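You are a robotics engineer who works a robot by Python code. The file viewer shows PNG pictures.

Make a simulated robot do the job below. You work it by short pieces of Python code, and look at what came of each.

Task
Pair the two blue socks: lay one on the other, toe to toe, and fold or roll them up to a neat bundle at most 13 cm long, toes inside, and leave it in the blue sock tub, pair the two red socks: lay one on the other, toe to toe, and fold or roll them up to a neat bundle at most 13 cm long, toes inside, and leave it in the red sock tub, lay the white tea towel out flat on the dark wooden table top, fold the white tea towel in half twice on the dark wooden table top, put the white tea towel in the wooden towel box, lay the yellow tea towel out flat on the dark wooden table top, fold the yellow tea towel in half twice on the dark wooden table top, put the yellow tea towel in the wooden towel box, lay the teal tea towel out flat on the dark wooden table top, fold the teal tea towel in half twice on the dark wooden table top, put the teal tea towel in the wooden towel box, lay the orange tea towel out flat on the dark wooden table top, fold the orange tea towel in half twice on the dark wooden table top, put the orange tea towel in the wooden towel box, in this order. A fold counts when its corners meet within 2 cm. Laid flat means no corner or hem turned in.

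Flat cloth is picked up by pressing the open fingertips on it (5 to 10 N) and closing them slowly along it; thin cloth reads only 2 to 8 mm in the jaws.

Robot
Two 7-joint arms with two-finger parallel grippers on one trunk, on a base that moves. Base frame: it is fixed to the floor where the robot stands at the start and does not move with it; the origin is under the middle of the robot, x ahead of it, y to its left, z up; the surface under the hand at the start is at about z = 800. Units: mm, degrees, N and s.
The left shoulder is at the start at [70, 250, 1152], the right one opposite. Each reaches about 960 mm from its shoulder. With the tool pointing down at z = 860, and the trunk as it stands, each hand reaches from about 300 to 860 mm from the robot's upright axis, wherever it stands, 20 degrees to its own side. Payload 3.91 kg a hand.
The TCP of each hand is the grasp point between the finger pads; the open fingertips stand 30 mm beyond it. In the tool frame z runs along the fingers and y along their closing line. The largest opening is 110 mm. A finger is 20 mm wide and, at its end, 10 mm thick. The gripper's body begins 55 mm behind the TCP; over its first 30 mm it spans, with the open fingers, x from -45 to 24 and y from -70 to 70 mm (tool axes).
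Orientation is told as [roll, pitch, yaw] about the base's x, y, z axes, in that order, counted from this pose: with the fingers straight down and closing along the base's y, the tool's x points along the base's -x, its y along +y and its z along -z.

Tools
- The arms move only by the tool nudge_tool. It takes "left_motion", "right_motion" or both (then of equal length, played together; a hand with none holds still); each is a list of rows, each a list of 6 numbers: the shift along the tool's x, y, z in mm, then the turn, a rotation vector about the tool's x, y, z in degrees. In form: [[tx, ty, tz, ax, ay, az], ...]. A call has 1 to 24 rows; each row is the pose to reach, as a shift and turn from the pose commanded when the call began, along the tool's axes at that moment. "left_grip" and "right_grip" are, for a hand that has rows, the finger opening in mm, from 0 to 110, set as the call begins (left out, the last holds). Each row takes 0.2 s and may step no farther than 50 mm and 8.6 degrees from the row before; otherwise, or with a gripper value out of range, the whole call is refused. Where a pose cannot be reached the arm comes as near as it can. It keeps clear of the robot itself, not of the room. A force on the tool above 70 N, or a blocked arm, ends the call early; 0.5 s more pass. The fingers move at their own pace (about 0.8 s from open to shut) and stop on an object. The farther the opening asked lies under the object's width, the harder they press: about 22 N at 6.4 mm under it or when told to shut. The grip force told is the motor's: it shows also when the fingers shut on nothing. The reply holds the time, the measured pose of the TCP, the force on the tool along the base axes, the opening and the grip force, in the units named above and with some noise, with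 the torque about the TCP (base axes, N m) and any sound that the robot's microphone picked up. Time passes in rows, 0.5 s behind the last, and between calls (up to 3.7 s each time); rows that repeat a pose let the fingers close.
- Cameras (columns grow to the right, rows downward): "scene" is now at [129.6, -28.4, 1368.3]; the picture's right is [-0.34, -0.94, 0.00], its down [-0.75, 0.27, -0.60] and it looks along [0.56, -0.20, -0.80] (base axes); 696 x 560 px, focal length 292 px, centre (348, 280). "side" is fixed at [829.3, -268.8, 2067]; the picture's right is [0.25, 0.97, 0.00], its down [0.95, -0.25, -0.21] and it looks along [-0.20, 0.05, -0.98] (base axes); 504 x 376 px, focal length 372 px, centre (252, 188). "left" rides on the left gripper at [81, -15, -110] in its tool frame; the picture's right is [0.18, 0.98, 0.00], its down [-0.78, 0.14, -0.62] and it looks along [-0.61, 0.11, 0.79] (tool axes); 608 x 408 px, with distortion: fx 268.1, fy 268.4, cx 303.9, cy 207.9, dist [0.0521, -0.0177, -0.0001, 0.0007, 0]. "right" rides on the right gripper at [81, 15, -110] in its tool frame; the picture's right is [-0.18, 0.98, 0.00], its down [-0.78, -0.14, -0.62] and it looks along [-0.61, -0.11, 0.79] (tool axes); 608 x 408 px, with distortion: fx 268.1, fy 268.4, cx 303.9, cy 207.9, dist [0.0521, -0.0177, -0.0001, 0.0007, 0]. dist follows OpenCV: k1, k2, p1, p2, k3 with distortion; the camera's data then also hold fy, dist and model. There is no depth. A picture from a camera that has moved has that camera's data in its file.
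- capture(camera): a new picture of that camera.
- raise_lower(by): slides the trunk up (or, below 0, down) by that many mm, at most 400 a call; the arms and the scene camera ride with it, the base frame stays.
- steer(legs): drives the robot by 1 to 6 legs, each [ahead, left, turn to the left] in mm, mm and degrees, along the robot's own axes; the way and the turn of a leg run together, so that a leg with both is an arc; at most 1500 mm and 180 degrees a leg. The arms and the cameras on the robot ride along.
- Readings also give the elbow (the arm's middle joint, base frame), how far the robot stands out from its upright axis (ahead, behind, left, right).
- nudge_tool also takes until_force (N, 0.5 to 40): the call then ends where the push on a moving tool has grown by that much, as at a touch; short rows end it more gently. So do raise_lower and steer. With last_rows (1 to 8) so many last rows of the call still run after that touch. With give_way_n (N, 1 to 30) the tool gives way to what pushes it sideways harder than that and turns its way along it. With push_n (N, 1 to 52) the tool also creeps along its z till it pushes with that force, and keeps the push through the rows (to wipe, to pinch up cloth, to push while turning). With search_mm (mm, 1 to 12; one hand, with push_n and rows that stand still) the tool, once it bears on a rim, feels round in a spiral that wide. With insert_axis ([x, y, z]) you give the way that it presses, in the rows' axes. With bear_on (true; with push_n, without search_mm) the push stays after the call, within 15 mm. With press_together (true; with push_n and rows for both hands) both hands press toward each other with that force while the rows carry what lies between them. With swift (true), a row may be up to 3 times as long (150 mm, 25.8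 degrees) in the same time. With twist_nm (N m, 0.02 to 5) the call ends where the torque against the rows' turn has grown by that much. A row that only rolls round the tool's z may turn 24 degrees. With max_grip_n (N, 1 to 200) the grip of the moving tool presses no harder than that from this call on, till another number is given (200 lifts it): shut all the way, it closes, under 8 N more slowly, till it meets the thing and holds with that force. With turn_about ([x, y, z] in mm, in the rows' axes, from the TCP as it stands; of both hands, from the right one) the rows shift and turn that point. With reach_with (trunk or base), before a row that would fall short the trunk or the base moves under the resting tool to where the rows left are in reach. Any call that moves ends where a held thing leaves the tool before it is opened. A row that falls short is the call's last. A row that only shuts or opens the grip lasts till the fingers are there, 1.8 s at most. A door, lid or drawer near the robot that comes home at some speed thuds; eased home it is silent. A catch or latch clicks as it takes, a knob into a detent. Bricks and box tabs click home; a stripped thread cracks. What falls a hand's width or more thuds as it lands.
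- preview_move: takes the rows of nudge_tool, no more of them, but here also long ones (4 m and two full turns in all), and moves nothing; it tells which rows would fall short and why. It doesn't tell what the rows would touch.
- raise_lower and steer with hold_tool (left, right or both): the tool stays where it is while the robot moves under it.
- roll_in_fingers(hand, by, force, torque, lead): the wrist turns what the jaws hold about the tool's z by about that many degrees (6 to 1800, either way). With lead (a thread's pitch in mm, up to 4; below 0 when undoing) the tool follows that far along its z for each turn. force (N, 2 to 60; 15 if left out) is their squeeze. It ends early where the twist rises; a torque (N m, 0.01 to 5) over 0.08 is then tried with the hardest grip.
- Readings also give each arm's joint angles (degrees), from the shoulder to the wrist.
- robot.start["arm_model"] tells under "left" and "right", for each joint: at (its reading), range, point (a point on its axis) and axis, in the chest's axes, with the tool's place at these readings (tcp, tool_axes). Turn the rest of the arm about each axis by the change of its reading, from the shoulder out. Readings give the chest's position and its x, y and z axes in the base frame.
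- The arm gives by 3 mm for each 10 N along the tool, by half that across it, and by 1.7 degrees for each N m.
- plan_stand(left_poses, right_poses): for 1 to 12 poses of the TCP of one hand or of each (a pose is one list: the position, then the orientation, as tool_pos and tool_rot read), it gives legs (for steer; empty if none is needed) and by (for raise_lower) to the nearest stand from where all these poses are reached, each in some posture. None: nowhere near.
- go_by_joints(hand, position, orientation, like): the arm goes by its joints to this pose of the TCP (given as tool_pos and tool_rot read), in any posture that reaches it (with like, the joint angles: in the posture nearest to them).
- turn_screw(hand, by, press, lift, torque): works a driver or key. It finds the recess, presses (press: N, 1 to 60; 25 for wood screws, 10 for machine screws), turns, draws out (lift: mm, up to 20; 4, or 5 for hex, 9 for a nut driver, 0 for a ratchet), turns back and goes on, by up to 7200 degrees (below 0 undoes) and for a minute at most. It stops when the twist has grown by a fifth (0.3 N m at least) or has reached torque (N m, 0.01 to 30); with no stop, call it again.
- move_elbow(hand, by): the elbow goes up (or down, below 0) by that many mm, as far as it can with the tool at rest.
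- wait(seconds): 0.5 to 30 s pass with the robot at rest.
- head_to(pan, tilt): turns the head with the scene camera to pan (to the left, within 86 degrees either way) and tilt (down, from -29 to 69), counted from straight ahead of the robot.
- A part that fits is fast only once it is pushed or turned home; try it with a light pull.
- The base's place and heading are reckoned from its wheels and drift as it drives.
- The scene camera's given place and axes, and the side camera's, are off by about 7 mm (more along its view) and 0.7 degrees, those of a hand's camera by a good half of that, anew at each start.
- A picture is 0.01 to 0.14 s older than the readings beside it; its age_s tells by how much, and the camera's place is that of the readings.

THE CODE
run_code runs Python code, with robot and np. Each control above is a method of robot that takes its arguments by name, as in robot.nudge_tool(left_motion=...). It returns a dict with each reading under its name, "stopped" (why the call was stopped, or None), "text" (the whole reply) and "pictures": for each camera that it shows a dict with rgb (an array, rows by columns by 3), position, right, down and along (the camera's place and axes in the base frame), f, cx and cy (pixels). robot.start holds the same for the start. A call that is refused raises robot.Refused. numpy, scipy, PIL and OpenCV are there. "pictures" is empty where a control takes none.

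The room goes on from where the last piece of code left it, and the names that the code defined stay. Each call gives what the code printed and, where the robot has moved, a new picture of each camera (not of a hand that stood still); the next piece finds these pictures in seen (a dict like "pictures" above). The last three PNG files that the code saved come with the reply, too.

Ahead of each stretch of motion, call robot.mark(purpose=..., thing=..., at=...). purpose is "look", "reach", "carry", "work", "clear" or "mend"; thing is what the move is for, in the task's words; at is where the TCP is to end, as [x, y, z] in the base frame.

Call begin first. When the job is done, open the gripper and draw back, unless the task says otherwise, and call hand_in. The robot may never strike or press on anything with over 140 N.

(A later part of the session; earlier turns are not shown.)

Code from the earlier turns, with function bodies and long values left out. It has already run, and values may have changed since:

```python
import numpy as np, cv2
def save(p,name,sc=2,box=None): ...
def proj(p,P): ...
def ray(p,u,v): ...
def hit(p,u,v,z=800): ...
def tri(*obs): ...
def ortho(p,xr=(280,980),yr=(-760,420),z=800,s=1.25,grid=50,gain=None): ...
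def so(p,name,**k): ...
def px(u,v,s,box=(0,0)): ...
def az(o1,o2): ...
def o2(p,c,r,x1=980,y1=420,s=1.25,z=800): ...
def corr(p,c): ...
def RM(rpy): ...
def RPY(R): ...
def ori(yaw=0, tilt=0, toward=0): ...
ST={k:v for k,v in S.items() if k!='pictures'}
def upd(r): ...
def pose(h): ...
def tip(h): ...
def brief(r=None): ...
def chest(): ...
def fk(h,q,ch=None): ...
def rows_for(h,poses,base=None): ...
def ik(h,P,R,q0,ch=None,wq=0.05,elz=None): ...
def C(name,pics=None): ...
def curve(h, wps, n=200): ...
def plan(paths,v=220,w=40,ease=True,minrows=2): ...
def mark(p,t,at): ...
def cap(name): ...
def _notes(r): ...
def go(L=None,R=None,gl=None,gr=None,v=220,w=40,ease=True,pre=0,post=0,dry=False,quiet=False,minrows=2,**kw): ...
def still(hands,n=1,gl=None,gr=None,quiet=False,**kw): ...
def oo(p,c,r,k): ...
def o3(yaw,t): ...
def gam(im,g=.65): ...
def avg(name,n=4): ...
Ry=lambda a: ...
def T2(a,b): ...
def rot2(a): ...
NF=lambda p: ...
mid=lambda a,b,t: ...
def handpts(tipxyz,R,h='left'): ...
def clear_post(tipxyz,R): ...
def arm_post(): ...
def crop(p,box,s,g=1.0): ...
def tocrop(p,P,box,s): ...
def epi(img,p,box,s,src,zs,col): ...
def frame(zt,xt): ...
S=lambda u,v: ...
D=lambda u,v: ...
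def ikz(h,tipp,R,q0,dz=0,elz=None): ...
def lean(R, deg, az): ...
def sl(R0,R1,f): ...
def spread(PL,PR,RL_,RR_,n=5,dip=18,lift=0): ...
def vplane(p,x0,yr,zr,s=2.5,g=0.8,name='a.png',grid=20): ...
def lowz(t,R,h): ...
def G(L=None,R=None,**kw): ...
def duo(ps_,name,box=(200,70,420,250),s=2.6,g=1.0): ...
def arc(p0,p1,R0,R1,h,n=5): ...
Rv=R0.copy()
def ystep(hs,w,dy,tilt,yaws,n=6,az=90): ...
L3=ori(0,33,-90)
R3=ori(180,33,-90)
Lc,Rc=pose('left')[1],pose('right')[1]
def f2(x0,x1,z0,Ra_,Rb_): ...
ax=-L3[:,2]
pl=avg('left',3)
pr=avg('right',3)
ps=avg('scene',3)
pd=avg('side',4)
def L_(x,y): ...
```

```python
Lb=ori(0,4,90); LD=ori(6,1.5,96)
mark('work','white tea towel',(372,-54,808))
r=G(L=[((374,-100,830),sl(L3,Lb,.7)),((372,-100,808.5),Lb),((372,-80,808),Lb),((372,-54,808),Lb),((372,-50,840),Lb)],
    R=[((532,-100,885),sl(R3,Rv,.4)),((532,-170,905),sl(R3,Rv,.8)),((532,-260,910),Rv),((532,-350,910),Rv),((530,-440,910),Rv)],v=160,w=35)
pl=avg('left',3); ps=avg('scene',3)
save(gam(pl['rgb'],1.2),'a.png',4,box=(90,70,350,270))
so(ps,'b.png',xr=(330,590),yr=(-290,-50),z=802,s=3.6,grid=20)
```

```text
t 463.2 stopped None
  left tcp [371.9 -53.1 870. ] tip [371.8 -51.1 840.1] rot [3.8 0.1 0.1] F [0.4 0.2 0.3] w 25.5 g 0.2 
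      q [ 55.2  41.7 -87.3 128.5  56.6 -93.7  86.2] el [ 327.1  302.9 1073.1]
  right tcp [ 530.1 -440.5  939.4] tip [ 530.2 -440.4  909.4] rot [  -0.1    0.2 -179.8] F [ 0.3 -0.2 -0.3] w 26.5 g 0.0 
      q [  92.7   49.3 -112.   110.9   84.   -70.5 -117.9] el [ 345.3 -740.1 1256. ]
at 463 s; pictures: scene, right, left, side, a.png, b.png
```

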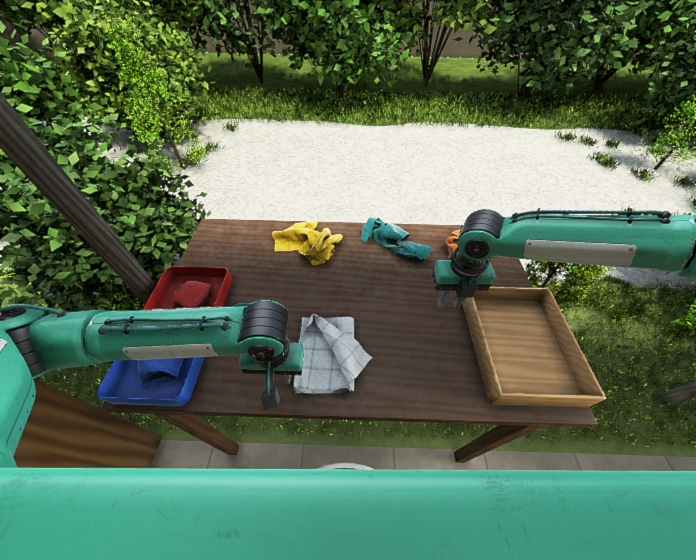

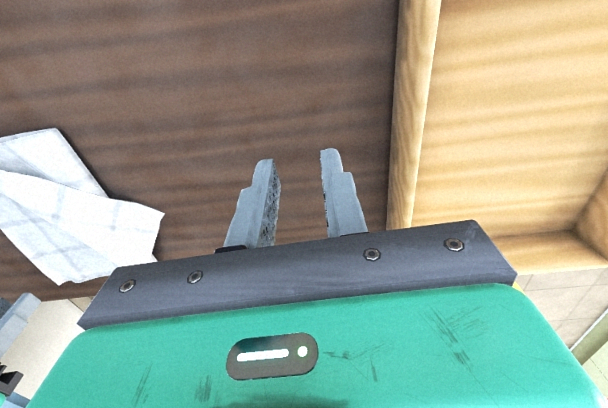

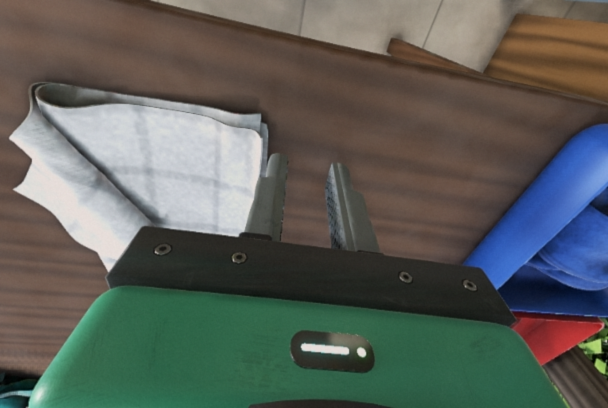

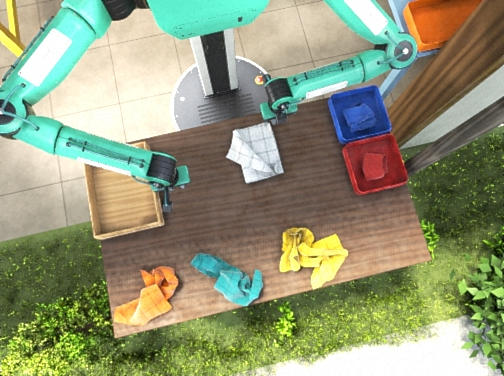

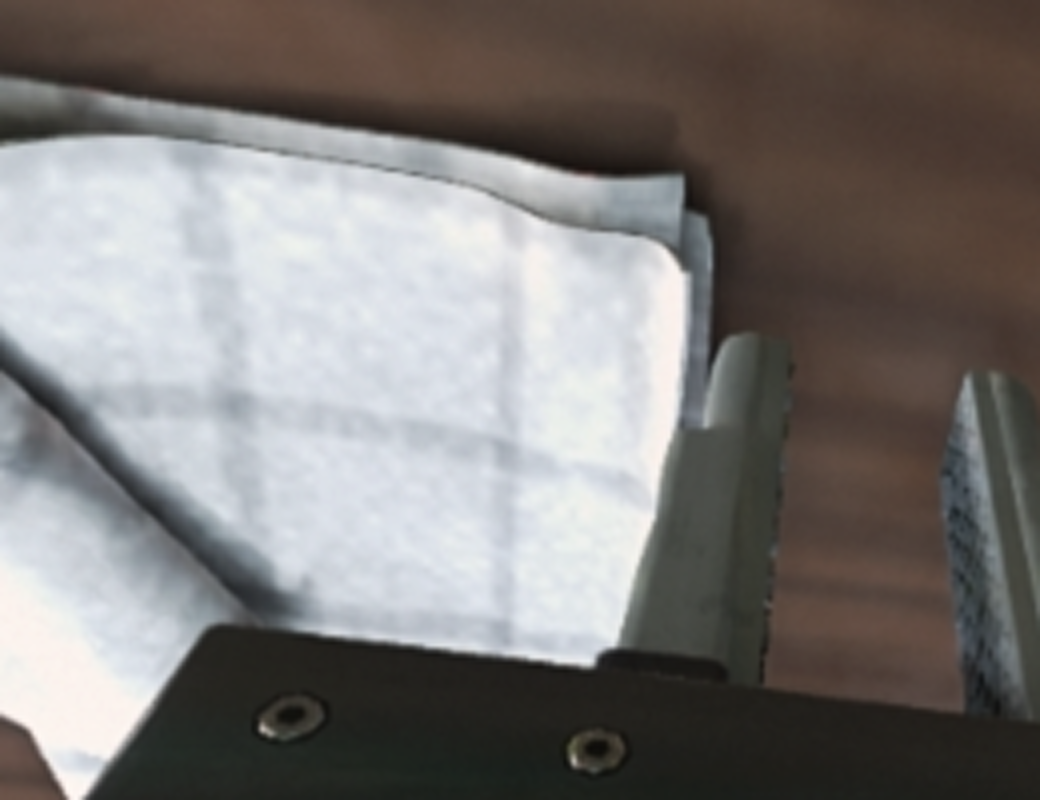

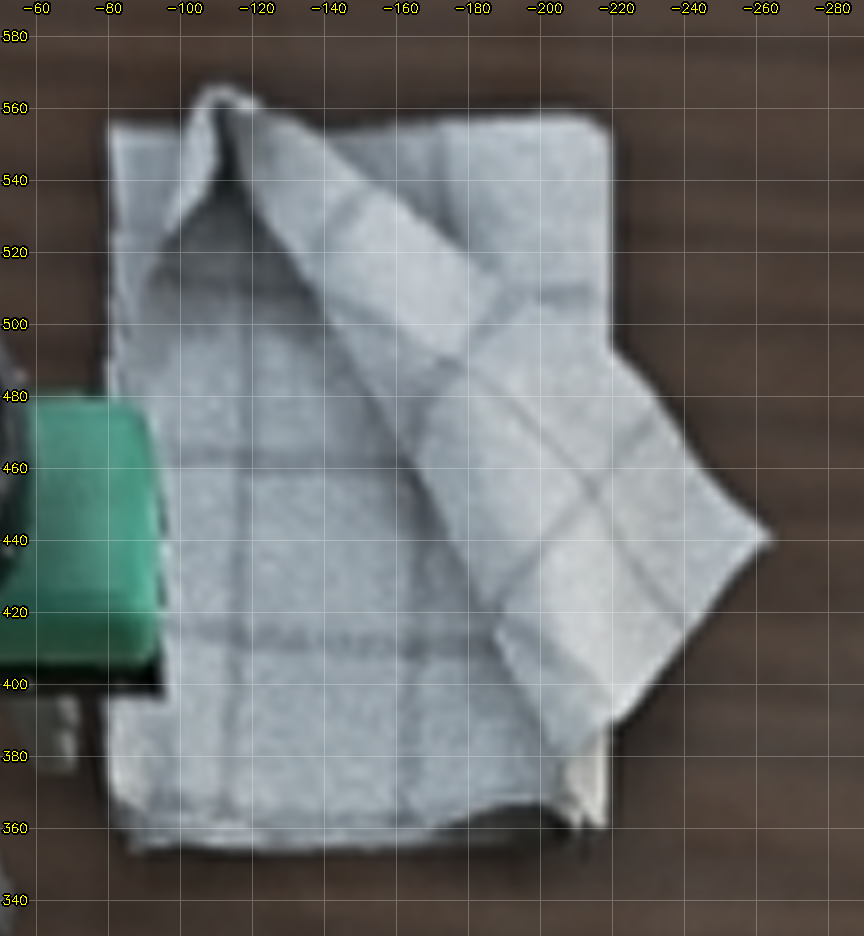

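```python
pr=avg('right',3)
D_=tri((pr,165.5,213.5),(pl,13,190),(ps,373.3,358.7)); print(D_)
LD=ori(2,2,92)
mark('reach','white tea towel',(440,-247,800))
r=G(L=[((385,-100,866),Lb),((425,-215,872),LD),((439,-247,850),LD),((439,-247,836),LD)],gl=34,v=180)
pl=avg('left',3)
so(pl,'a.png',xr=(380,500),yr=(-300,-180),z=801,s=7,grid=10,gain=1.3)
```

```text
(array([ 437. , -263.2,  801.5]), [2.1539291475457207, 3.6977511318366485, 3.7682059093121794])
t 465.7 stopped None
  left tcp [ 439.7 -247.4  865.5] tip [ 439.6 -246.2  835.5] rot [2.3 0.1 2. ] F [0.3 0.1 0.4] w 33.5 g 0.0 
      q [ 57.9  12.  -85.3 102.5  58.7 -96.4  90.1] el [ 406.   115.  1040.9]
  right tcp [ 529.9 -441.2  939.3] tip [ 530.  -441.1  909.3] rot [  -0.1    0.2 -179.9] F [-0.1  0.  -0.6] w 26.5 g 0.0 
      q [  92.8   49.3 -112.   111.    84.1  -70.5 -117.8] el [ 345.3 -740.1 1256. ]
at 466 s; pictures: scene, left, side, a.png
```

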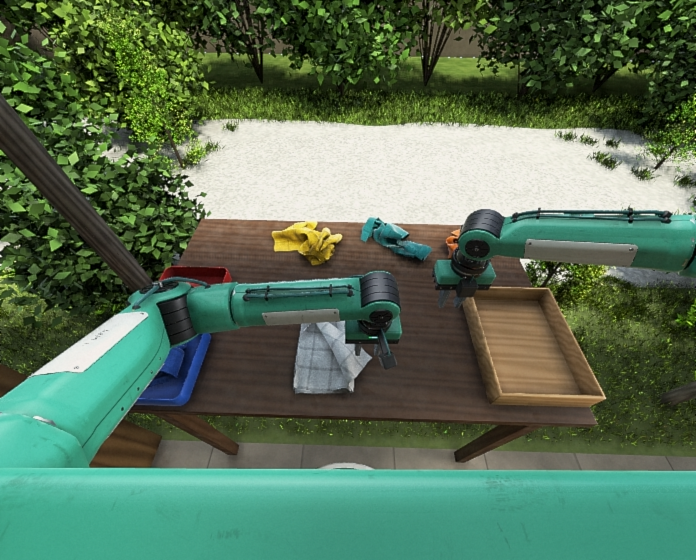

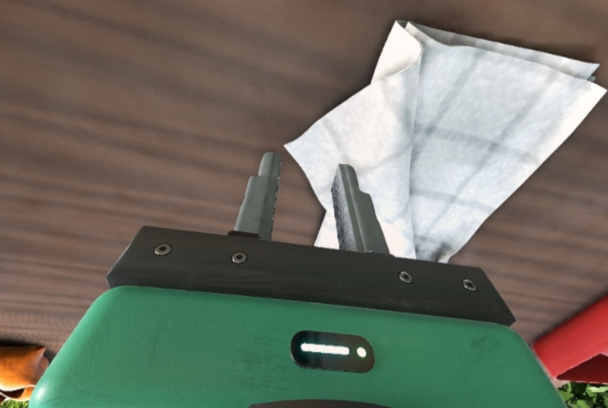

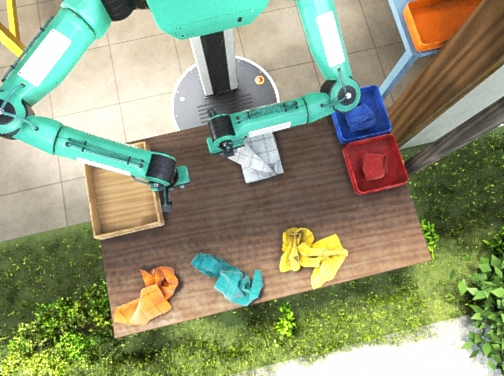

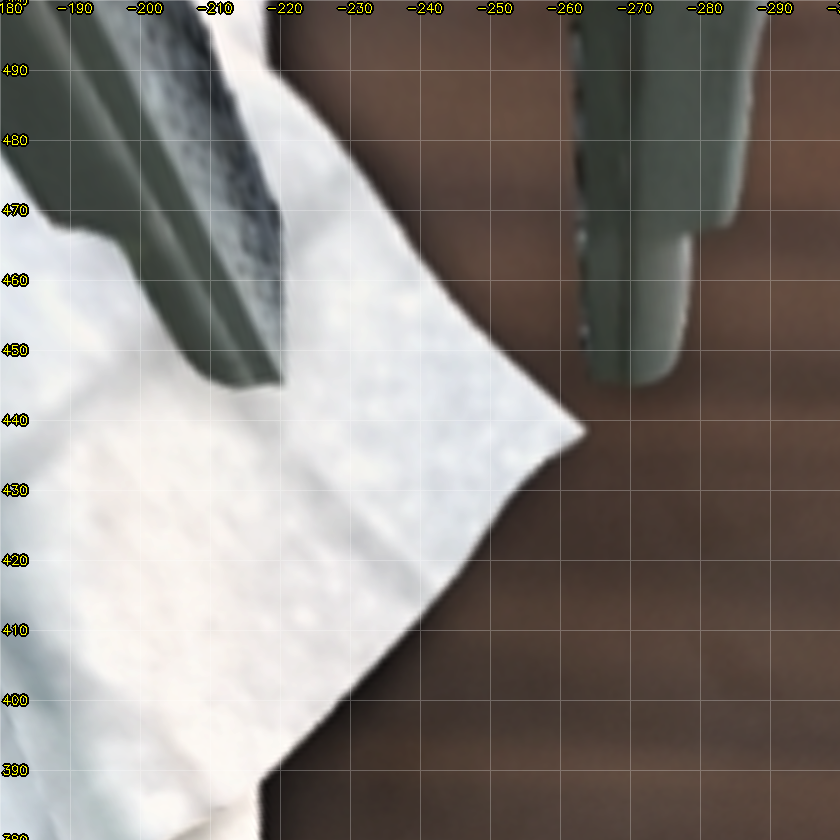

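```python
r=G(L=[((438.5,-250,820),LD),((438.5,-250,802),LD)],v=50,quiet=True)
r=still(['left'],3,push_n=6)
pl=avg('left',3)
save(gam(pl['rgb'],1.2),'a.png',5,box=(220,70,420,230))
```

```text
t 467.9 stopped None
  left tcp [ 438.5 -250.4  828.8] tip [ 438.4 -249.4  798.8] rot [1.9 0.1 2. ] F [0.2 0.1 5.4] w 33.5 g 0.2 
      q [ 55.9  11.7 -87.8  99.4  56.2 -92.3  88.9] el [ 398.9  112.9 1029.1]
  right tcp [ 529.7 -441.2  939.5] tip [ 529.8 -441.1  909.5] rot [  -0.1    0.2 -179.8] F [-0.3 -0.2 -0.3] w 26.5 g 0.1 
      q [  92.8   49.3 -112.   111.    84.1  -70.5 -117.8] el [ 345.3 -740.1 1256. ]
at 468 s; pictures: scene, left, side, a.png
```

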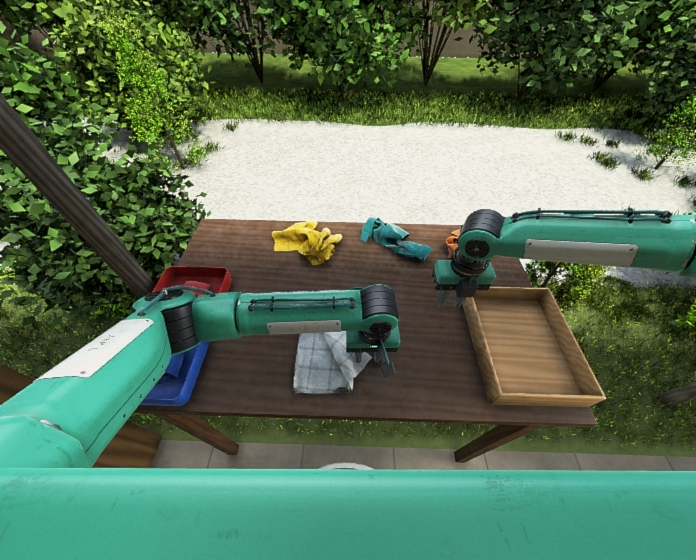

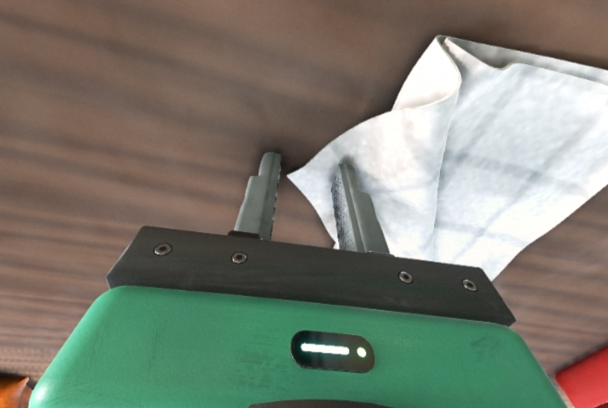

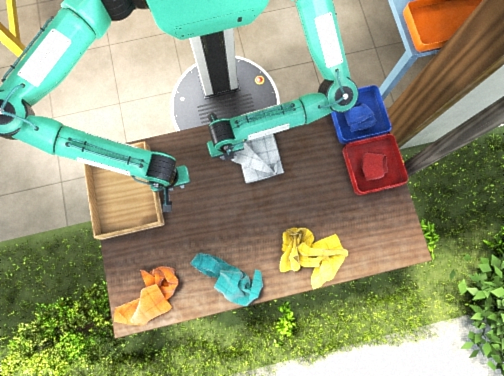

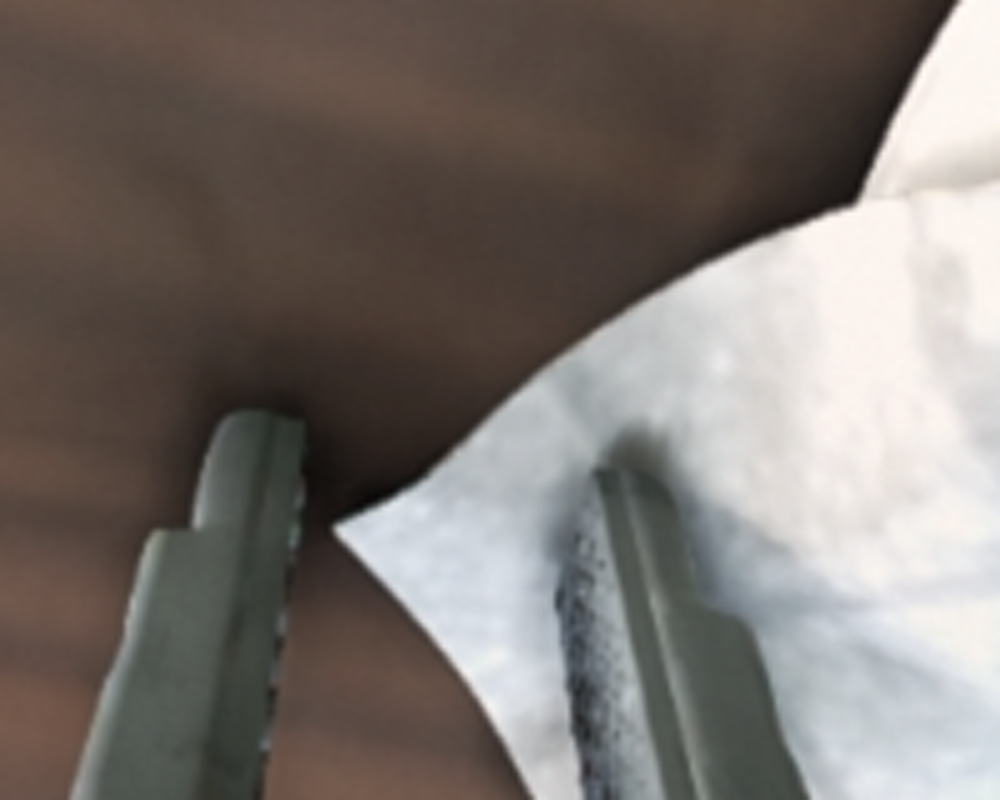

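```python
r=still(['left'],5,gl=0,push_n=6)
pA=avg('left',2)
if ST['left']['w']>0.6 if isinstance(ST.get('left'),dict) and 'w' in ST['left'] else True:
    pass
print({k:(v if not isinstance(v,dict) else '...') for k,v in r.items() if 'left' in k and 'grip' in k or 'open' in k})
save(gam(pA['rgb'],1.2),'a.png',5,box=(220,70,420,230))
```

```text
t 469.5 stopped None
  left tcp [ 438.8 -250.3  829.3] tip [ 438.7 -249.2  799.3] rot [2.1 0.2 2. ] F [-0.1  1.2  5.2] w 1.8 g 21.6 
      q [ 56.   11.6 -87.8  99.3  56.3 -92.5  88.9] el [ 398.9  112.  1028.9]
  right tcp [ 529.8 -441.2  939.4] tip [ 529.9 -441.1  909.4] rot [  -0.1    0.2 -179.9] F [-0.1  0.  -0.1] w 26.5 g 0.0 
      q [  92.8   49.3 -112.   110.9   84.1  -70.5 -117.8] el [ 345.  -739.9 1254.9]
{'left_gripper_width': 1.8}
at 470 s; pictures: scene, left, side, a.png
```

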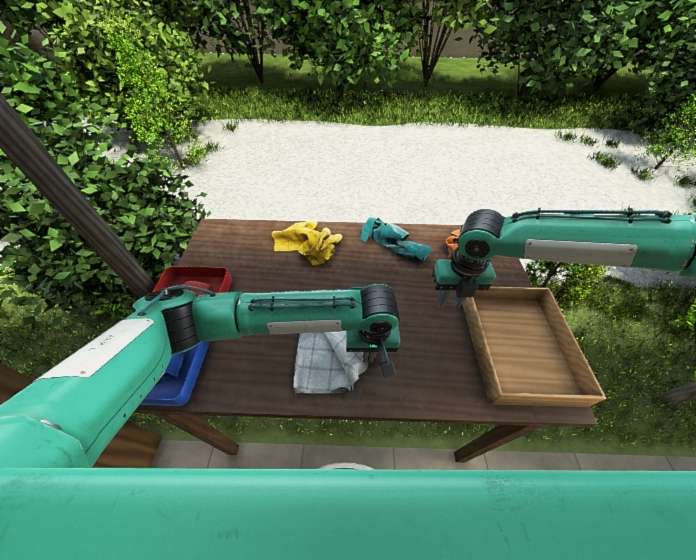

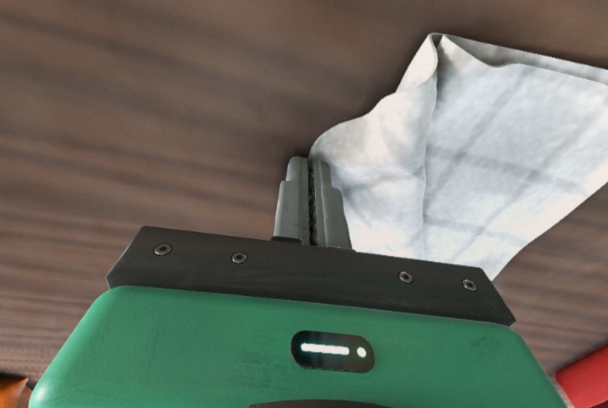

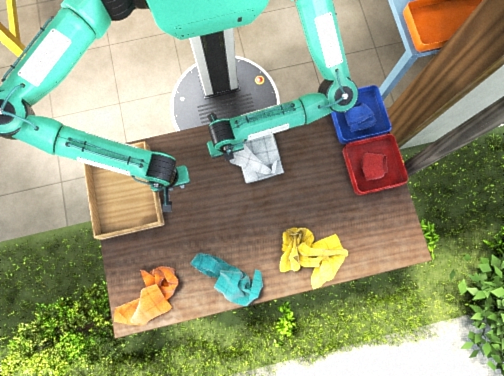

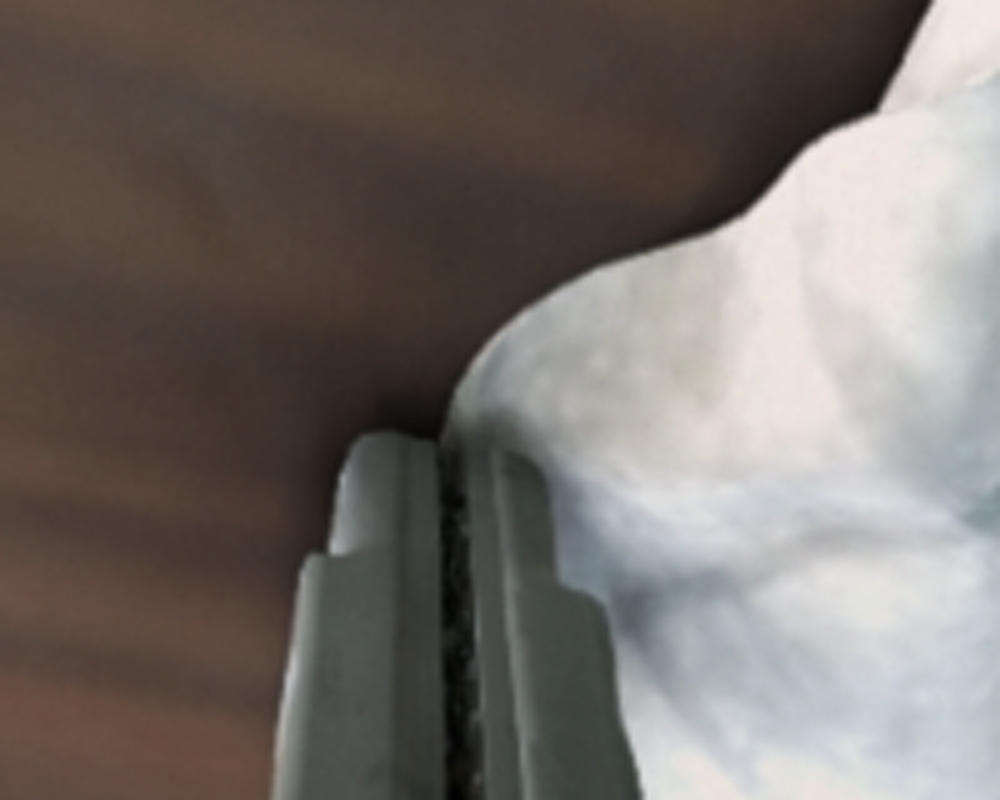

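```python
LE=ori(40,33,-50)
mark('work','white tea towel',(379,-104,825))
r=G(L=[((437,-245,828),LD),((428,-222,872),sl(LD,LE,.15)),((412,-180,890),sl(LD,LE,.45)),((394,-138,868),sl(LD,LE,.8)),((381,-107,826),LE)],v=150)
pl=avg('left',3); ps=avg('scene',3)
save(gam(pl['rgb'],1.2),'a.png',4,box=(170,50,430,250))
so(ps,'b.png',xr=(330,590),yr=(-290,-50),z=802,s=3.6,grid=20)
```

```text
t 472.6 stopped None
  left tcp [369.6 -95.4 847.3] tip [ 380.2 -108.   822.2] rot [-33.2   0.   40. ] F [-0.2  0.3  0.5] w 1.8 g 21.7 
      q [ 30.8  49.9 -76.  133.8  23.4 -62.  123.1] el [ 214.   345.1 1017.9]
  right tcp [ 529.8 -440.5  939.4] tip [ 529.9 -440.4  909.4] rot [  -0.1    0.2 -179.8] F [ 0.   0.  -0.3] w 26.5 g 0.0 
      q [  92.7   49.3 -112.   110.8   84.1  -70.5 -117.9] el [ 345.1 -739.2 1255. ]
at 473 s; pictures: scene, left, side, a.png, b.png
```

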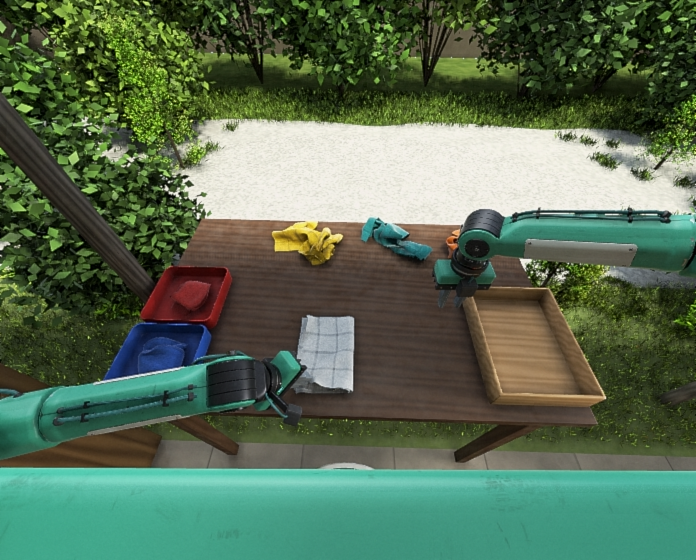

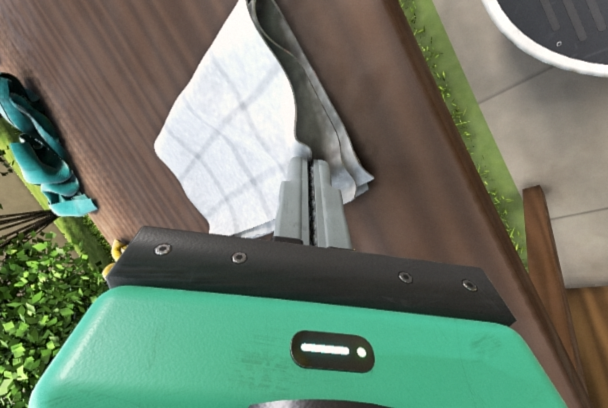

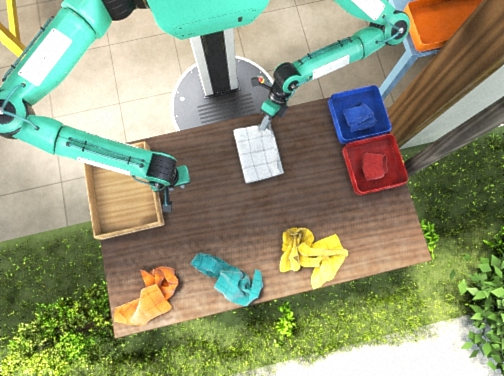

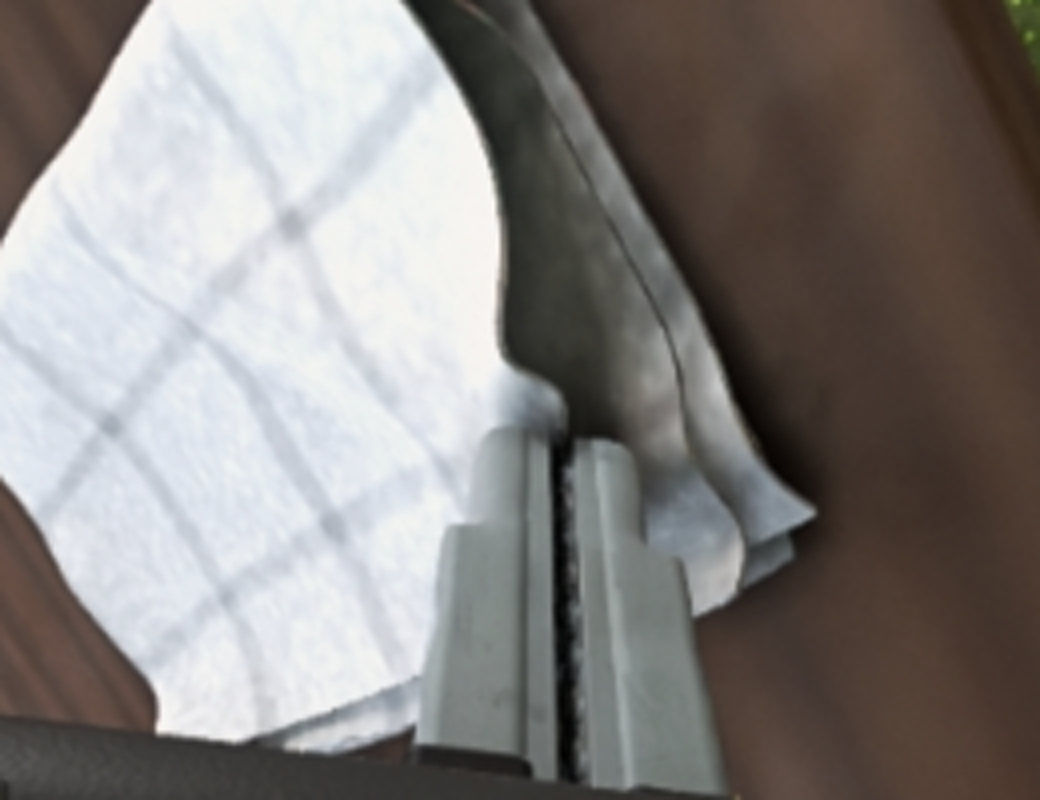

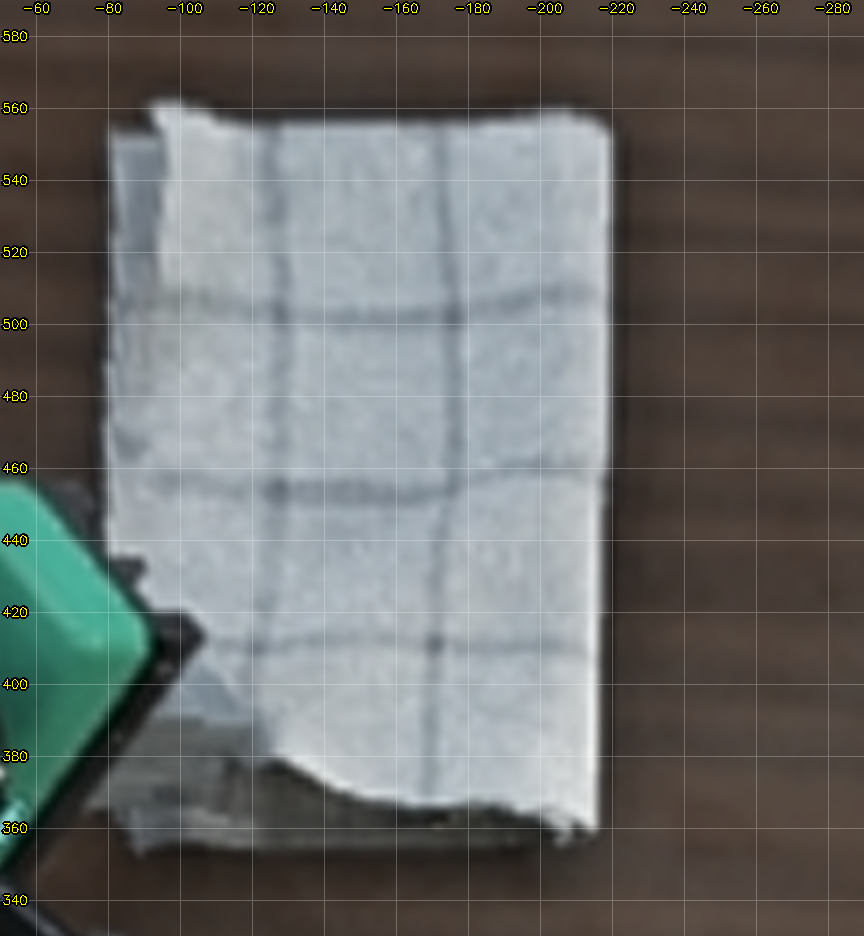

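```python
r=G(L=[((376,-102,822),LE)],v=40,quiet=True)
r=still(['left'],1,gl=26,quiet=True)
ax=-LE[:,2]
mark('clear','white tea towel',tip('left')+30*ax)
r=G(L=[(tip('left')+30*ax,None)],v=80)
pl=avg('left',3); ps=avg('scene',3); pd=avg('side',4)
save(gam(pl['rgb'],1.2),'a.png',5,box=(220,60,420,220))
so(ps,'b.png',xr=(330,590),yr=(-290,-50),z=802,s=3.6,grid=20)
so(pd,'c.png',xr=(330,590),yr=(-290,-50),z=802,s=3.6,grid=20,gain=1.6)
```

```text
t 475.0 stopped None
  left tcp [355.6 -76.1 872.1] tip [366.2 -88.6 847. ] rot [-33.1   0.   40.1] F [-0.1  0.3  0.6] w 26.0 g 0.1 
      q [ 30.7  54.2 -74.6 138.9  25.  -62.9 123.3] el [ 203.1  364.9 1037.8]
  right tcp [ 529.8 -440.6  939.4] tip [ 529.9 -440.5  909.4] rot [  -0.1    0.1 -179.9] F [ 0.1  0.1 -0.2] w 26.5 g 0.1 
      q [  92.7   49.3 -112.   110.8   84.2  -70.5 -117.9] el [ 344.9 -739.9 1255. ]
at 475 s; pictures: scene, left, side, a.png, b.png, c.png
```

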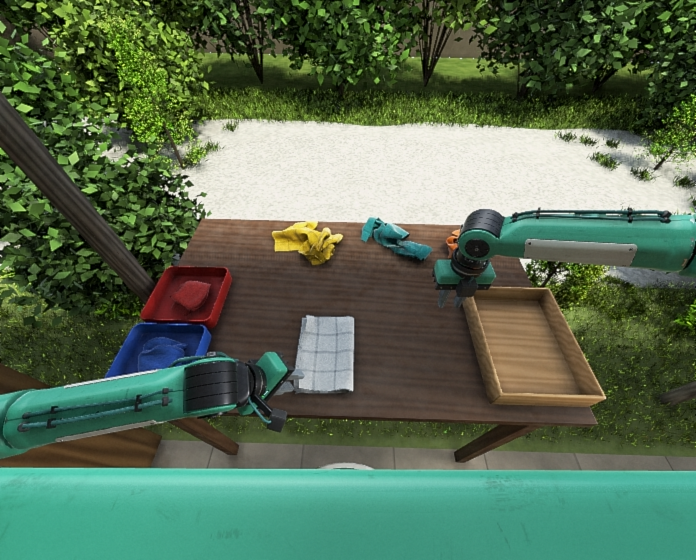

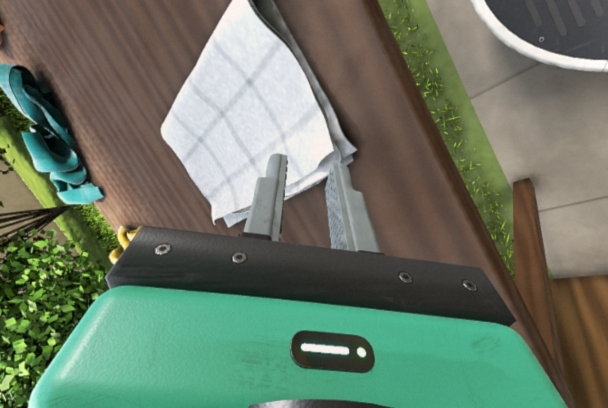

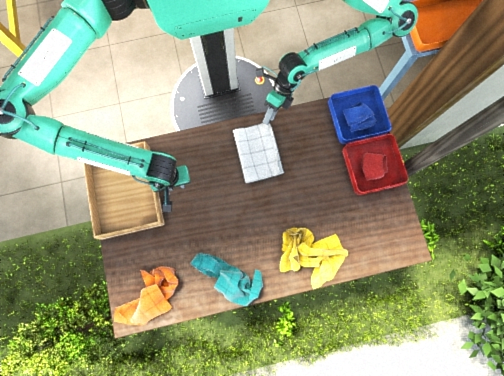

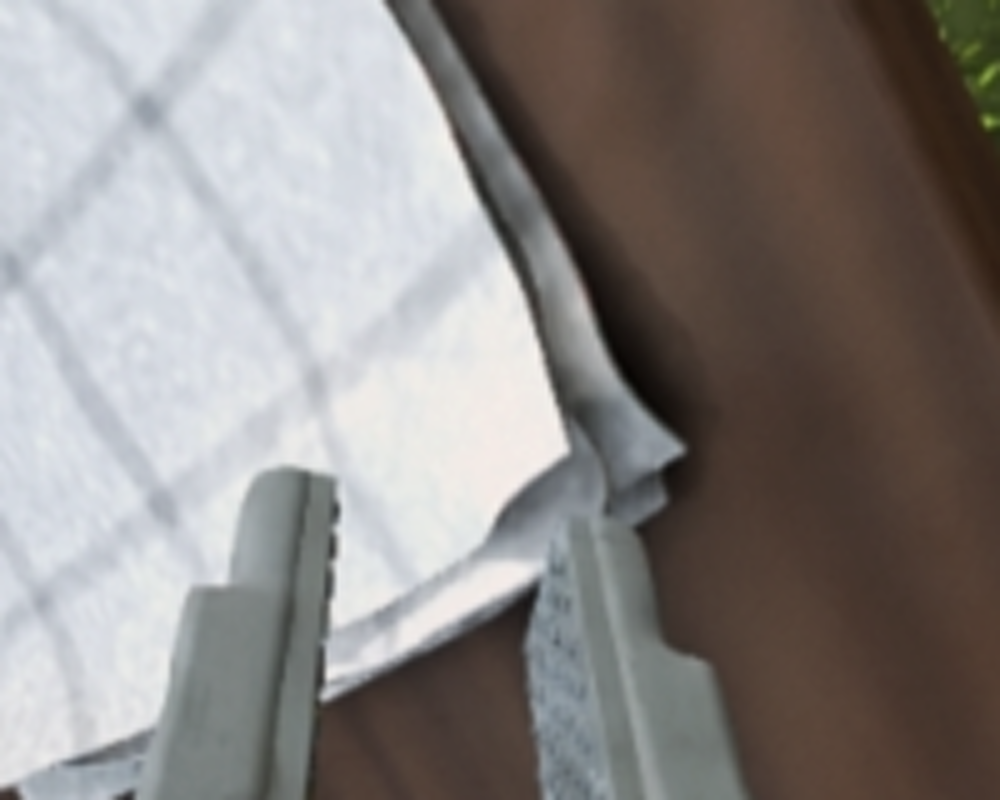

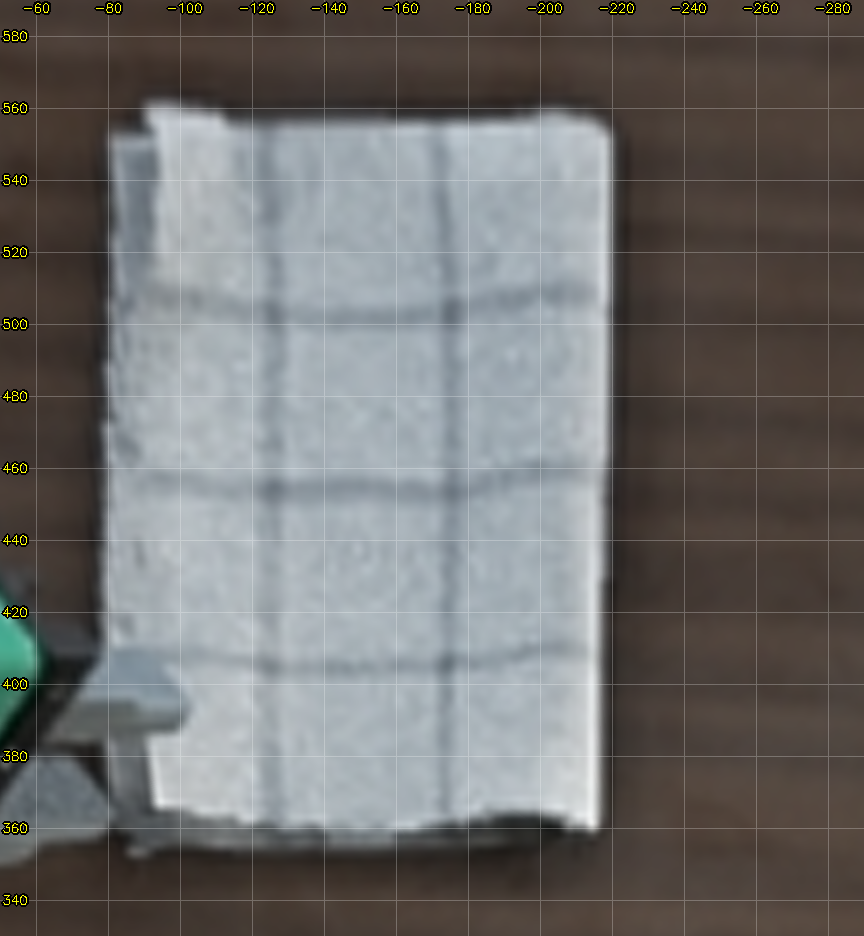

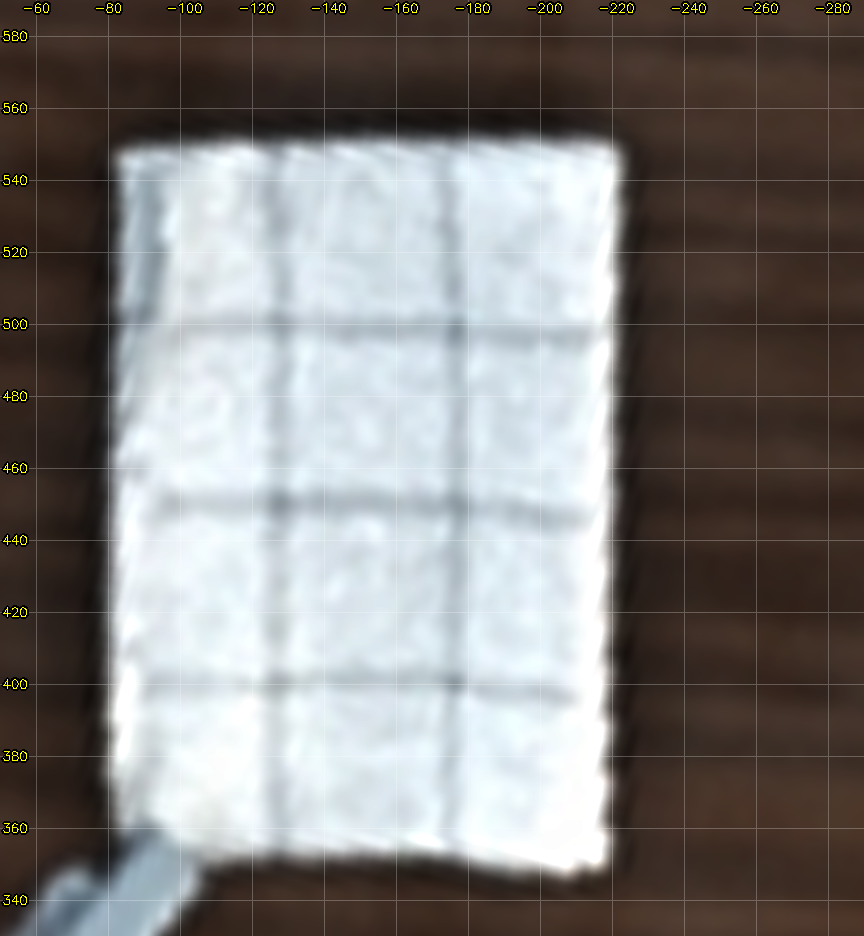

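```python
def ray_z(p,u_,v_,q,xy,z0=802):
    # triangulate pixel (u_,v_) of p with the ortho point xy (at z0) of camera q
    uv=proj(q,np.array([xy[0],xy[1],z0],float))
    return tri((p,u_,v_),(q,uv[0],uv[1]))
print('D',ray_z(pl,334.4,150.4,ps,(366,-93)))
print('B',ray_z(pl,220+686/5,60+450/5,ps,(352,-86)))
print('E',ray_z(pl,213,226,ps,(562,-90)))
print('F',ray_z(pl,229,228,ps,(553,-81)))
print('A',hit(pl,220+667/5,60+497/5,800))
save(gam(pl['rgb'],1.2),'a.png',10,box=(190,170,290,240))
```

```text
D (array([364.1, -93.6, 807.8]), [0.28810716234110784, 0.2881071623412396])
B (array([353.1, -85.2, 799.1]), [0.27249060213209175, 0.27249060213209575])
E (array([552.3, -92.3, 817.1]), [0.14024540131662497, 0.14024540131658622])
F (array([554.4, -80.1, 799.8]), [0.4541534808888411, 0.45415348088890123])
A [359.1 -80.4 800. ]
at 475 s; pictures: a.png
```

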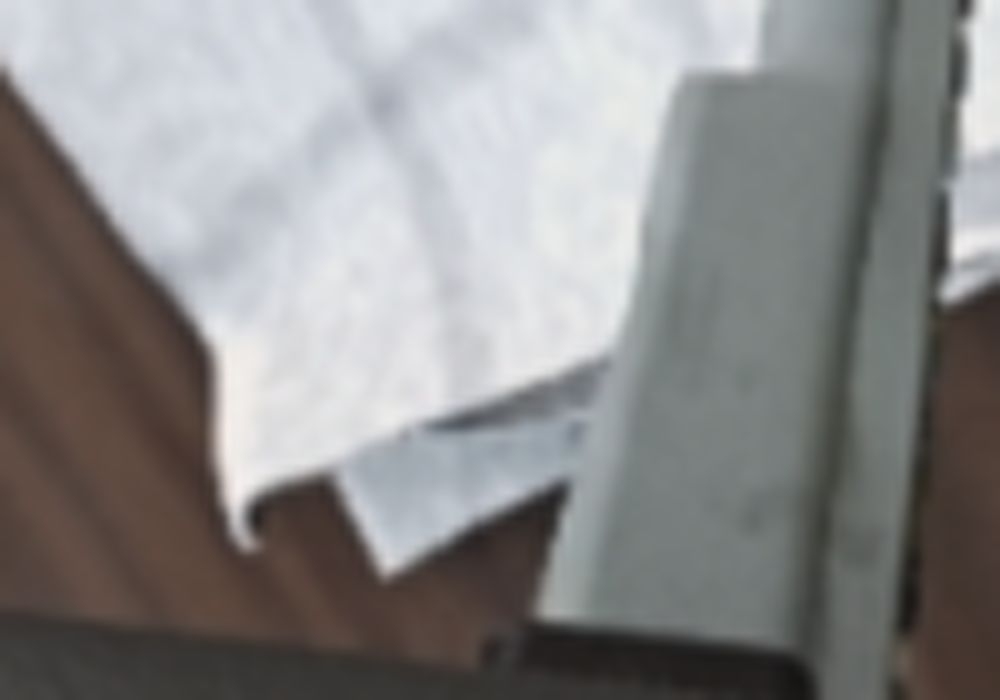

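```python
Lp=ori(15,5,105)
mark('work','white tea towel',(371,-87,804))
r=G(L=[((373,-94,830),sl(LE,Lp,.85)),((374,-95,805.5),Lp)],v=80,w=50,quiet=True)
r=still(['left'],2,push_n=3)
r=go(L=[(tip('left')+[-4,9,0],None)],v=25,push_n=3)
mark('work','white tea towel',(540,-56,809))
r=G(L=[(tip('left')+[0,0,28],None),((450,-95,850),Lb),((536,-102,842),Lb),((539,-104,810),Lb),((539,-82,809),Lb),((539,-56,809),Lb),((535,-48,850),Lb)],v=130)
pl=avg('left',3); ps=avg('scene',3); pd=avg('side',4)
so(pl,'a.png',xr=(420,590),yr=(-230,-50),z=802,s=4,grid=20,gain=1.3)
so(ps,'b.png',xr=(330,590),yr=(-290,-50),z=802,s=3.6,grid=20)
so(pd,'c.png',xr=(330,590),yr=(-290,-50),z=802,s=3.6,grid=20,gain=1.6)
```

```text
t 478.0 stopped None
  left tcp [374.  -98.5 835.1] tip [373.3 -96.  805.2] rot [ 5.   0.  14.9] F [0.7 0.7 1.8] w 25.7 g 0.1 
      q [ 48.9  33.3 -84.9 121.4  52.3 -96.9 100.8] el [ 332.1  254.2 1024.2]
  right tcp [ 529.8 -441.   939.3] tip [ 529.9 -440.9  909.3] rot [  -0.1    0.2 -179.9] F [ 0.  -0.4 -0.4] w 26.5 g 0.0 
      q [  92.7   49.3 -112.   110.9   84.1  -70.5 -117.9] el [ 345.  -740.  1256.1]
t 479.0 stopped None
  left tcp [370.2 -89.4 834.7] tip [369.5 -86.9 804.8] rot [ 4.9  0.  14.9] F [ 0.8 -0.7  2.2] w 26.0 g 0.5 
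      q [ 48.5  34.8 -84.9 122.5  52.  -96.5 100.5] el [ 326.1  264.  1026.9]
  right tcp [ 529.9 -440.8  939.3] tip [ 530.  -440.7  909.3] rot [  -0.1    0.2 -179.8] F [ 0.  -0.1 -0.3] w 26.5 g 0.2 
      q [  92.7   49.3 -112.   110.9   84.1  -70.5 -117.9] el [ 345.  -740.  1256.1]
t 482.3 stopped None
  left tcp [534.7 -49.6 879.3] tip [534.7 -47.4 849.4] rot [ 4.2  0.  -0.1] F [0.2 0.2 0.3] w 26.0 g 0.1 
      q [ 60.4  35.6 -79.2 103.9  63.4 -92.6  66.2] el [ 365.  268. 1087.]
  right tcp [ 530.  -440.6  939.3] tip [ 530.1 -440.5  909.3] rot [  -0.1    0.1 -179.8] F [ 0.1  0.1 -0.1] w 26.5 g 0.1 
      q [  92.7   49.3 -112.   111.    84.   -70.5 -117.8] el [ 345.  -740.  1256.1]
at 482 s; pictures: scene, left, side, a.png, b.png, c.png
```

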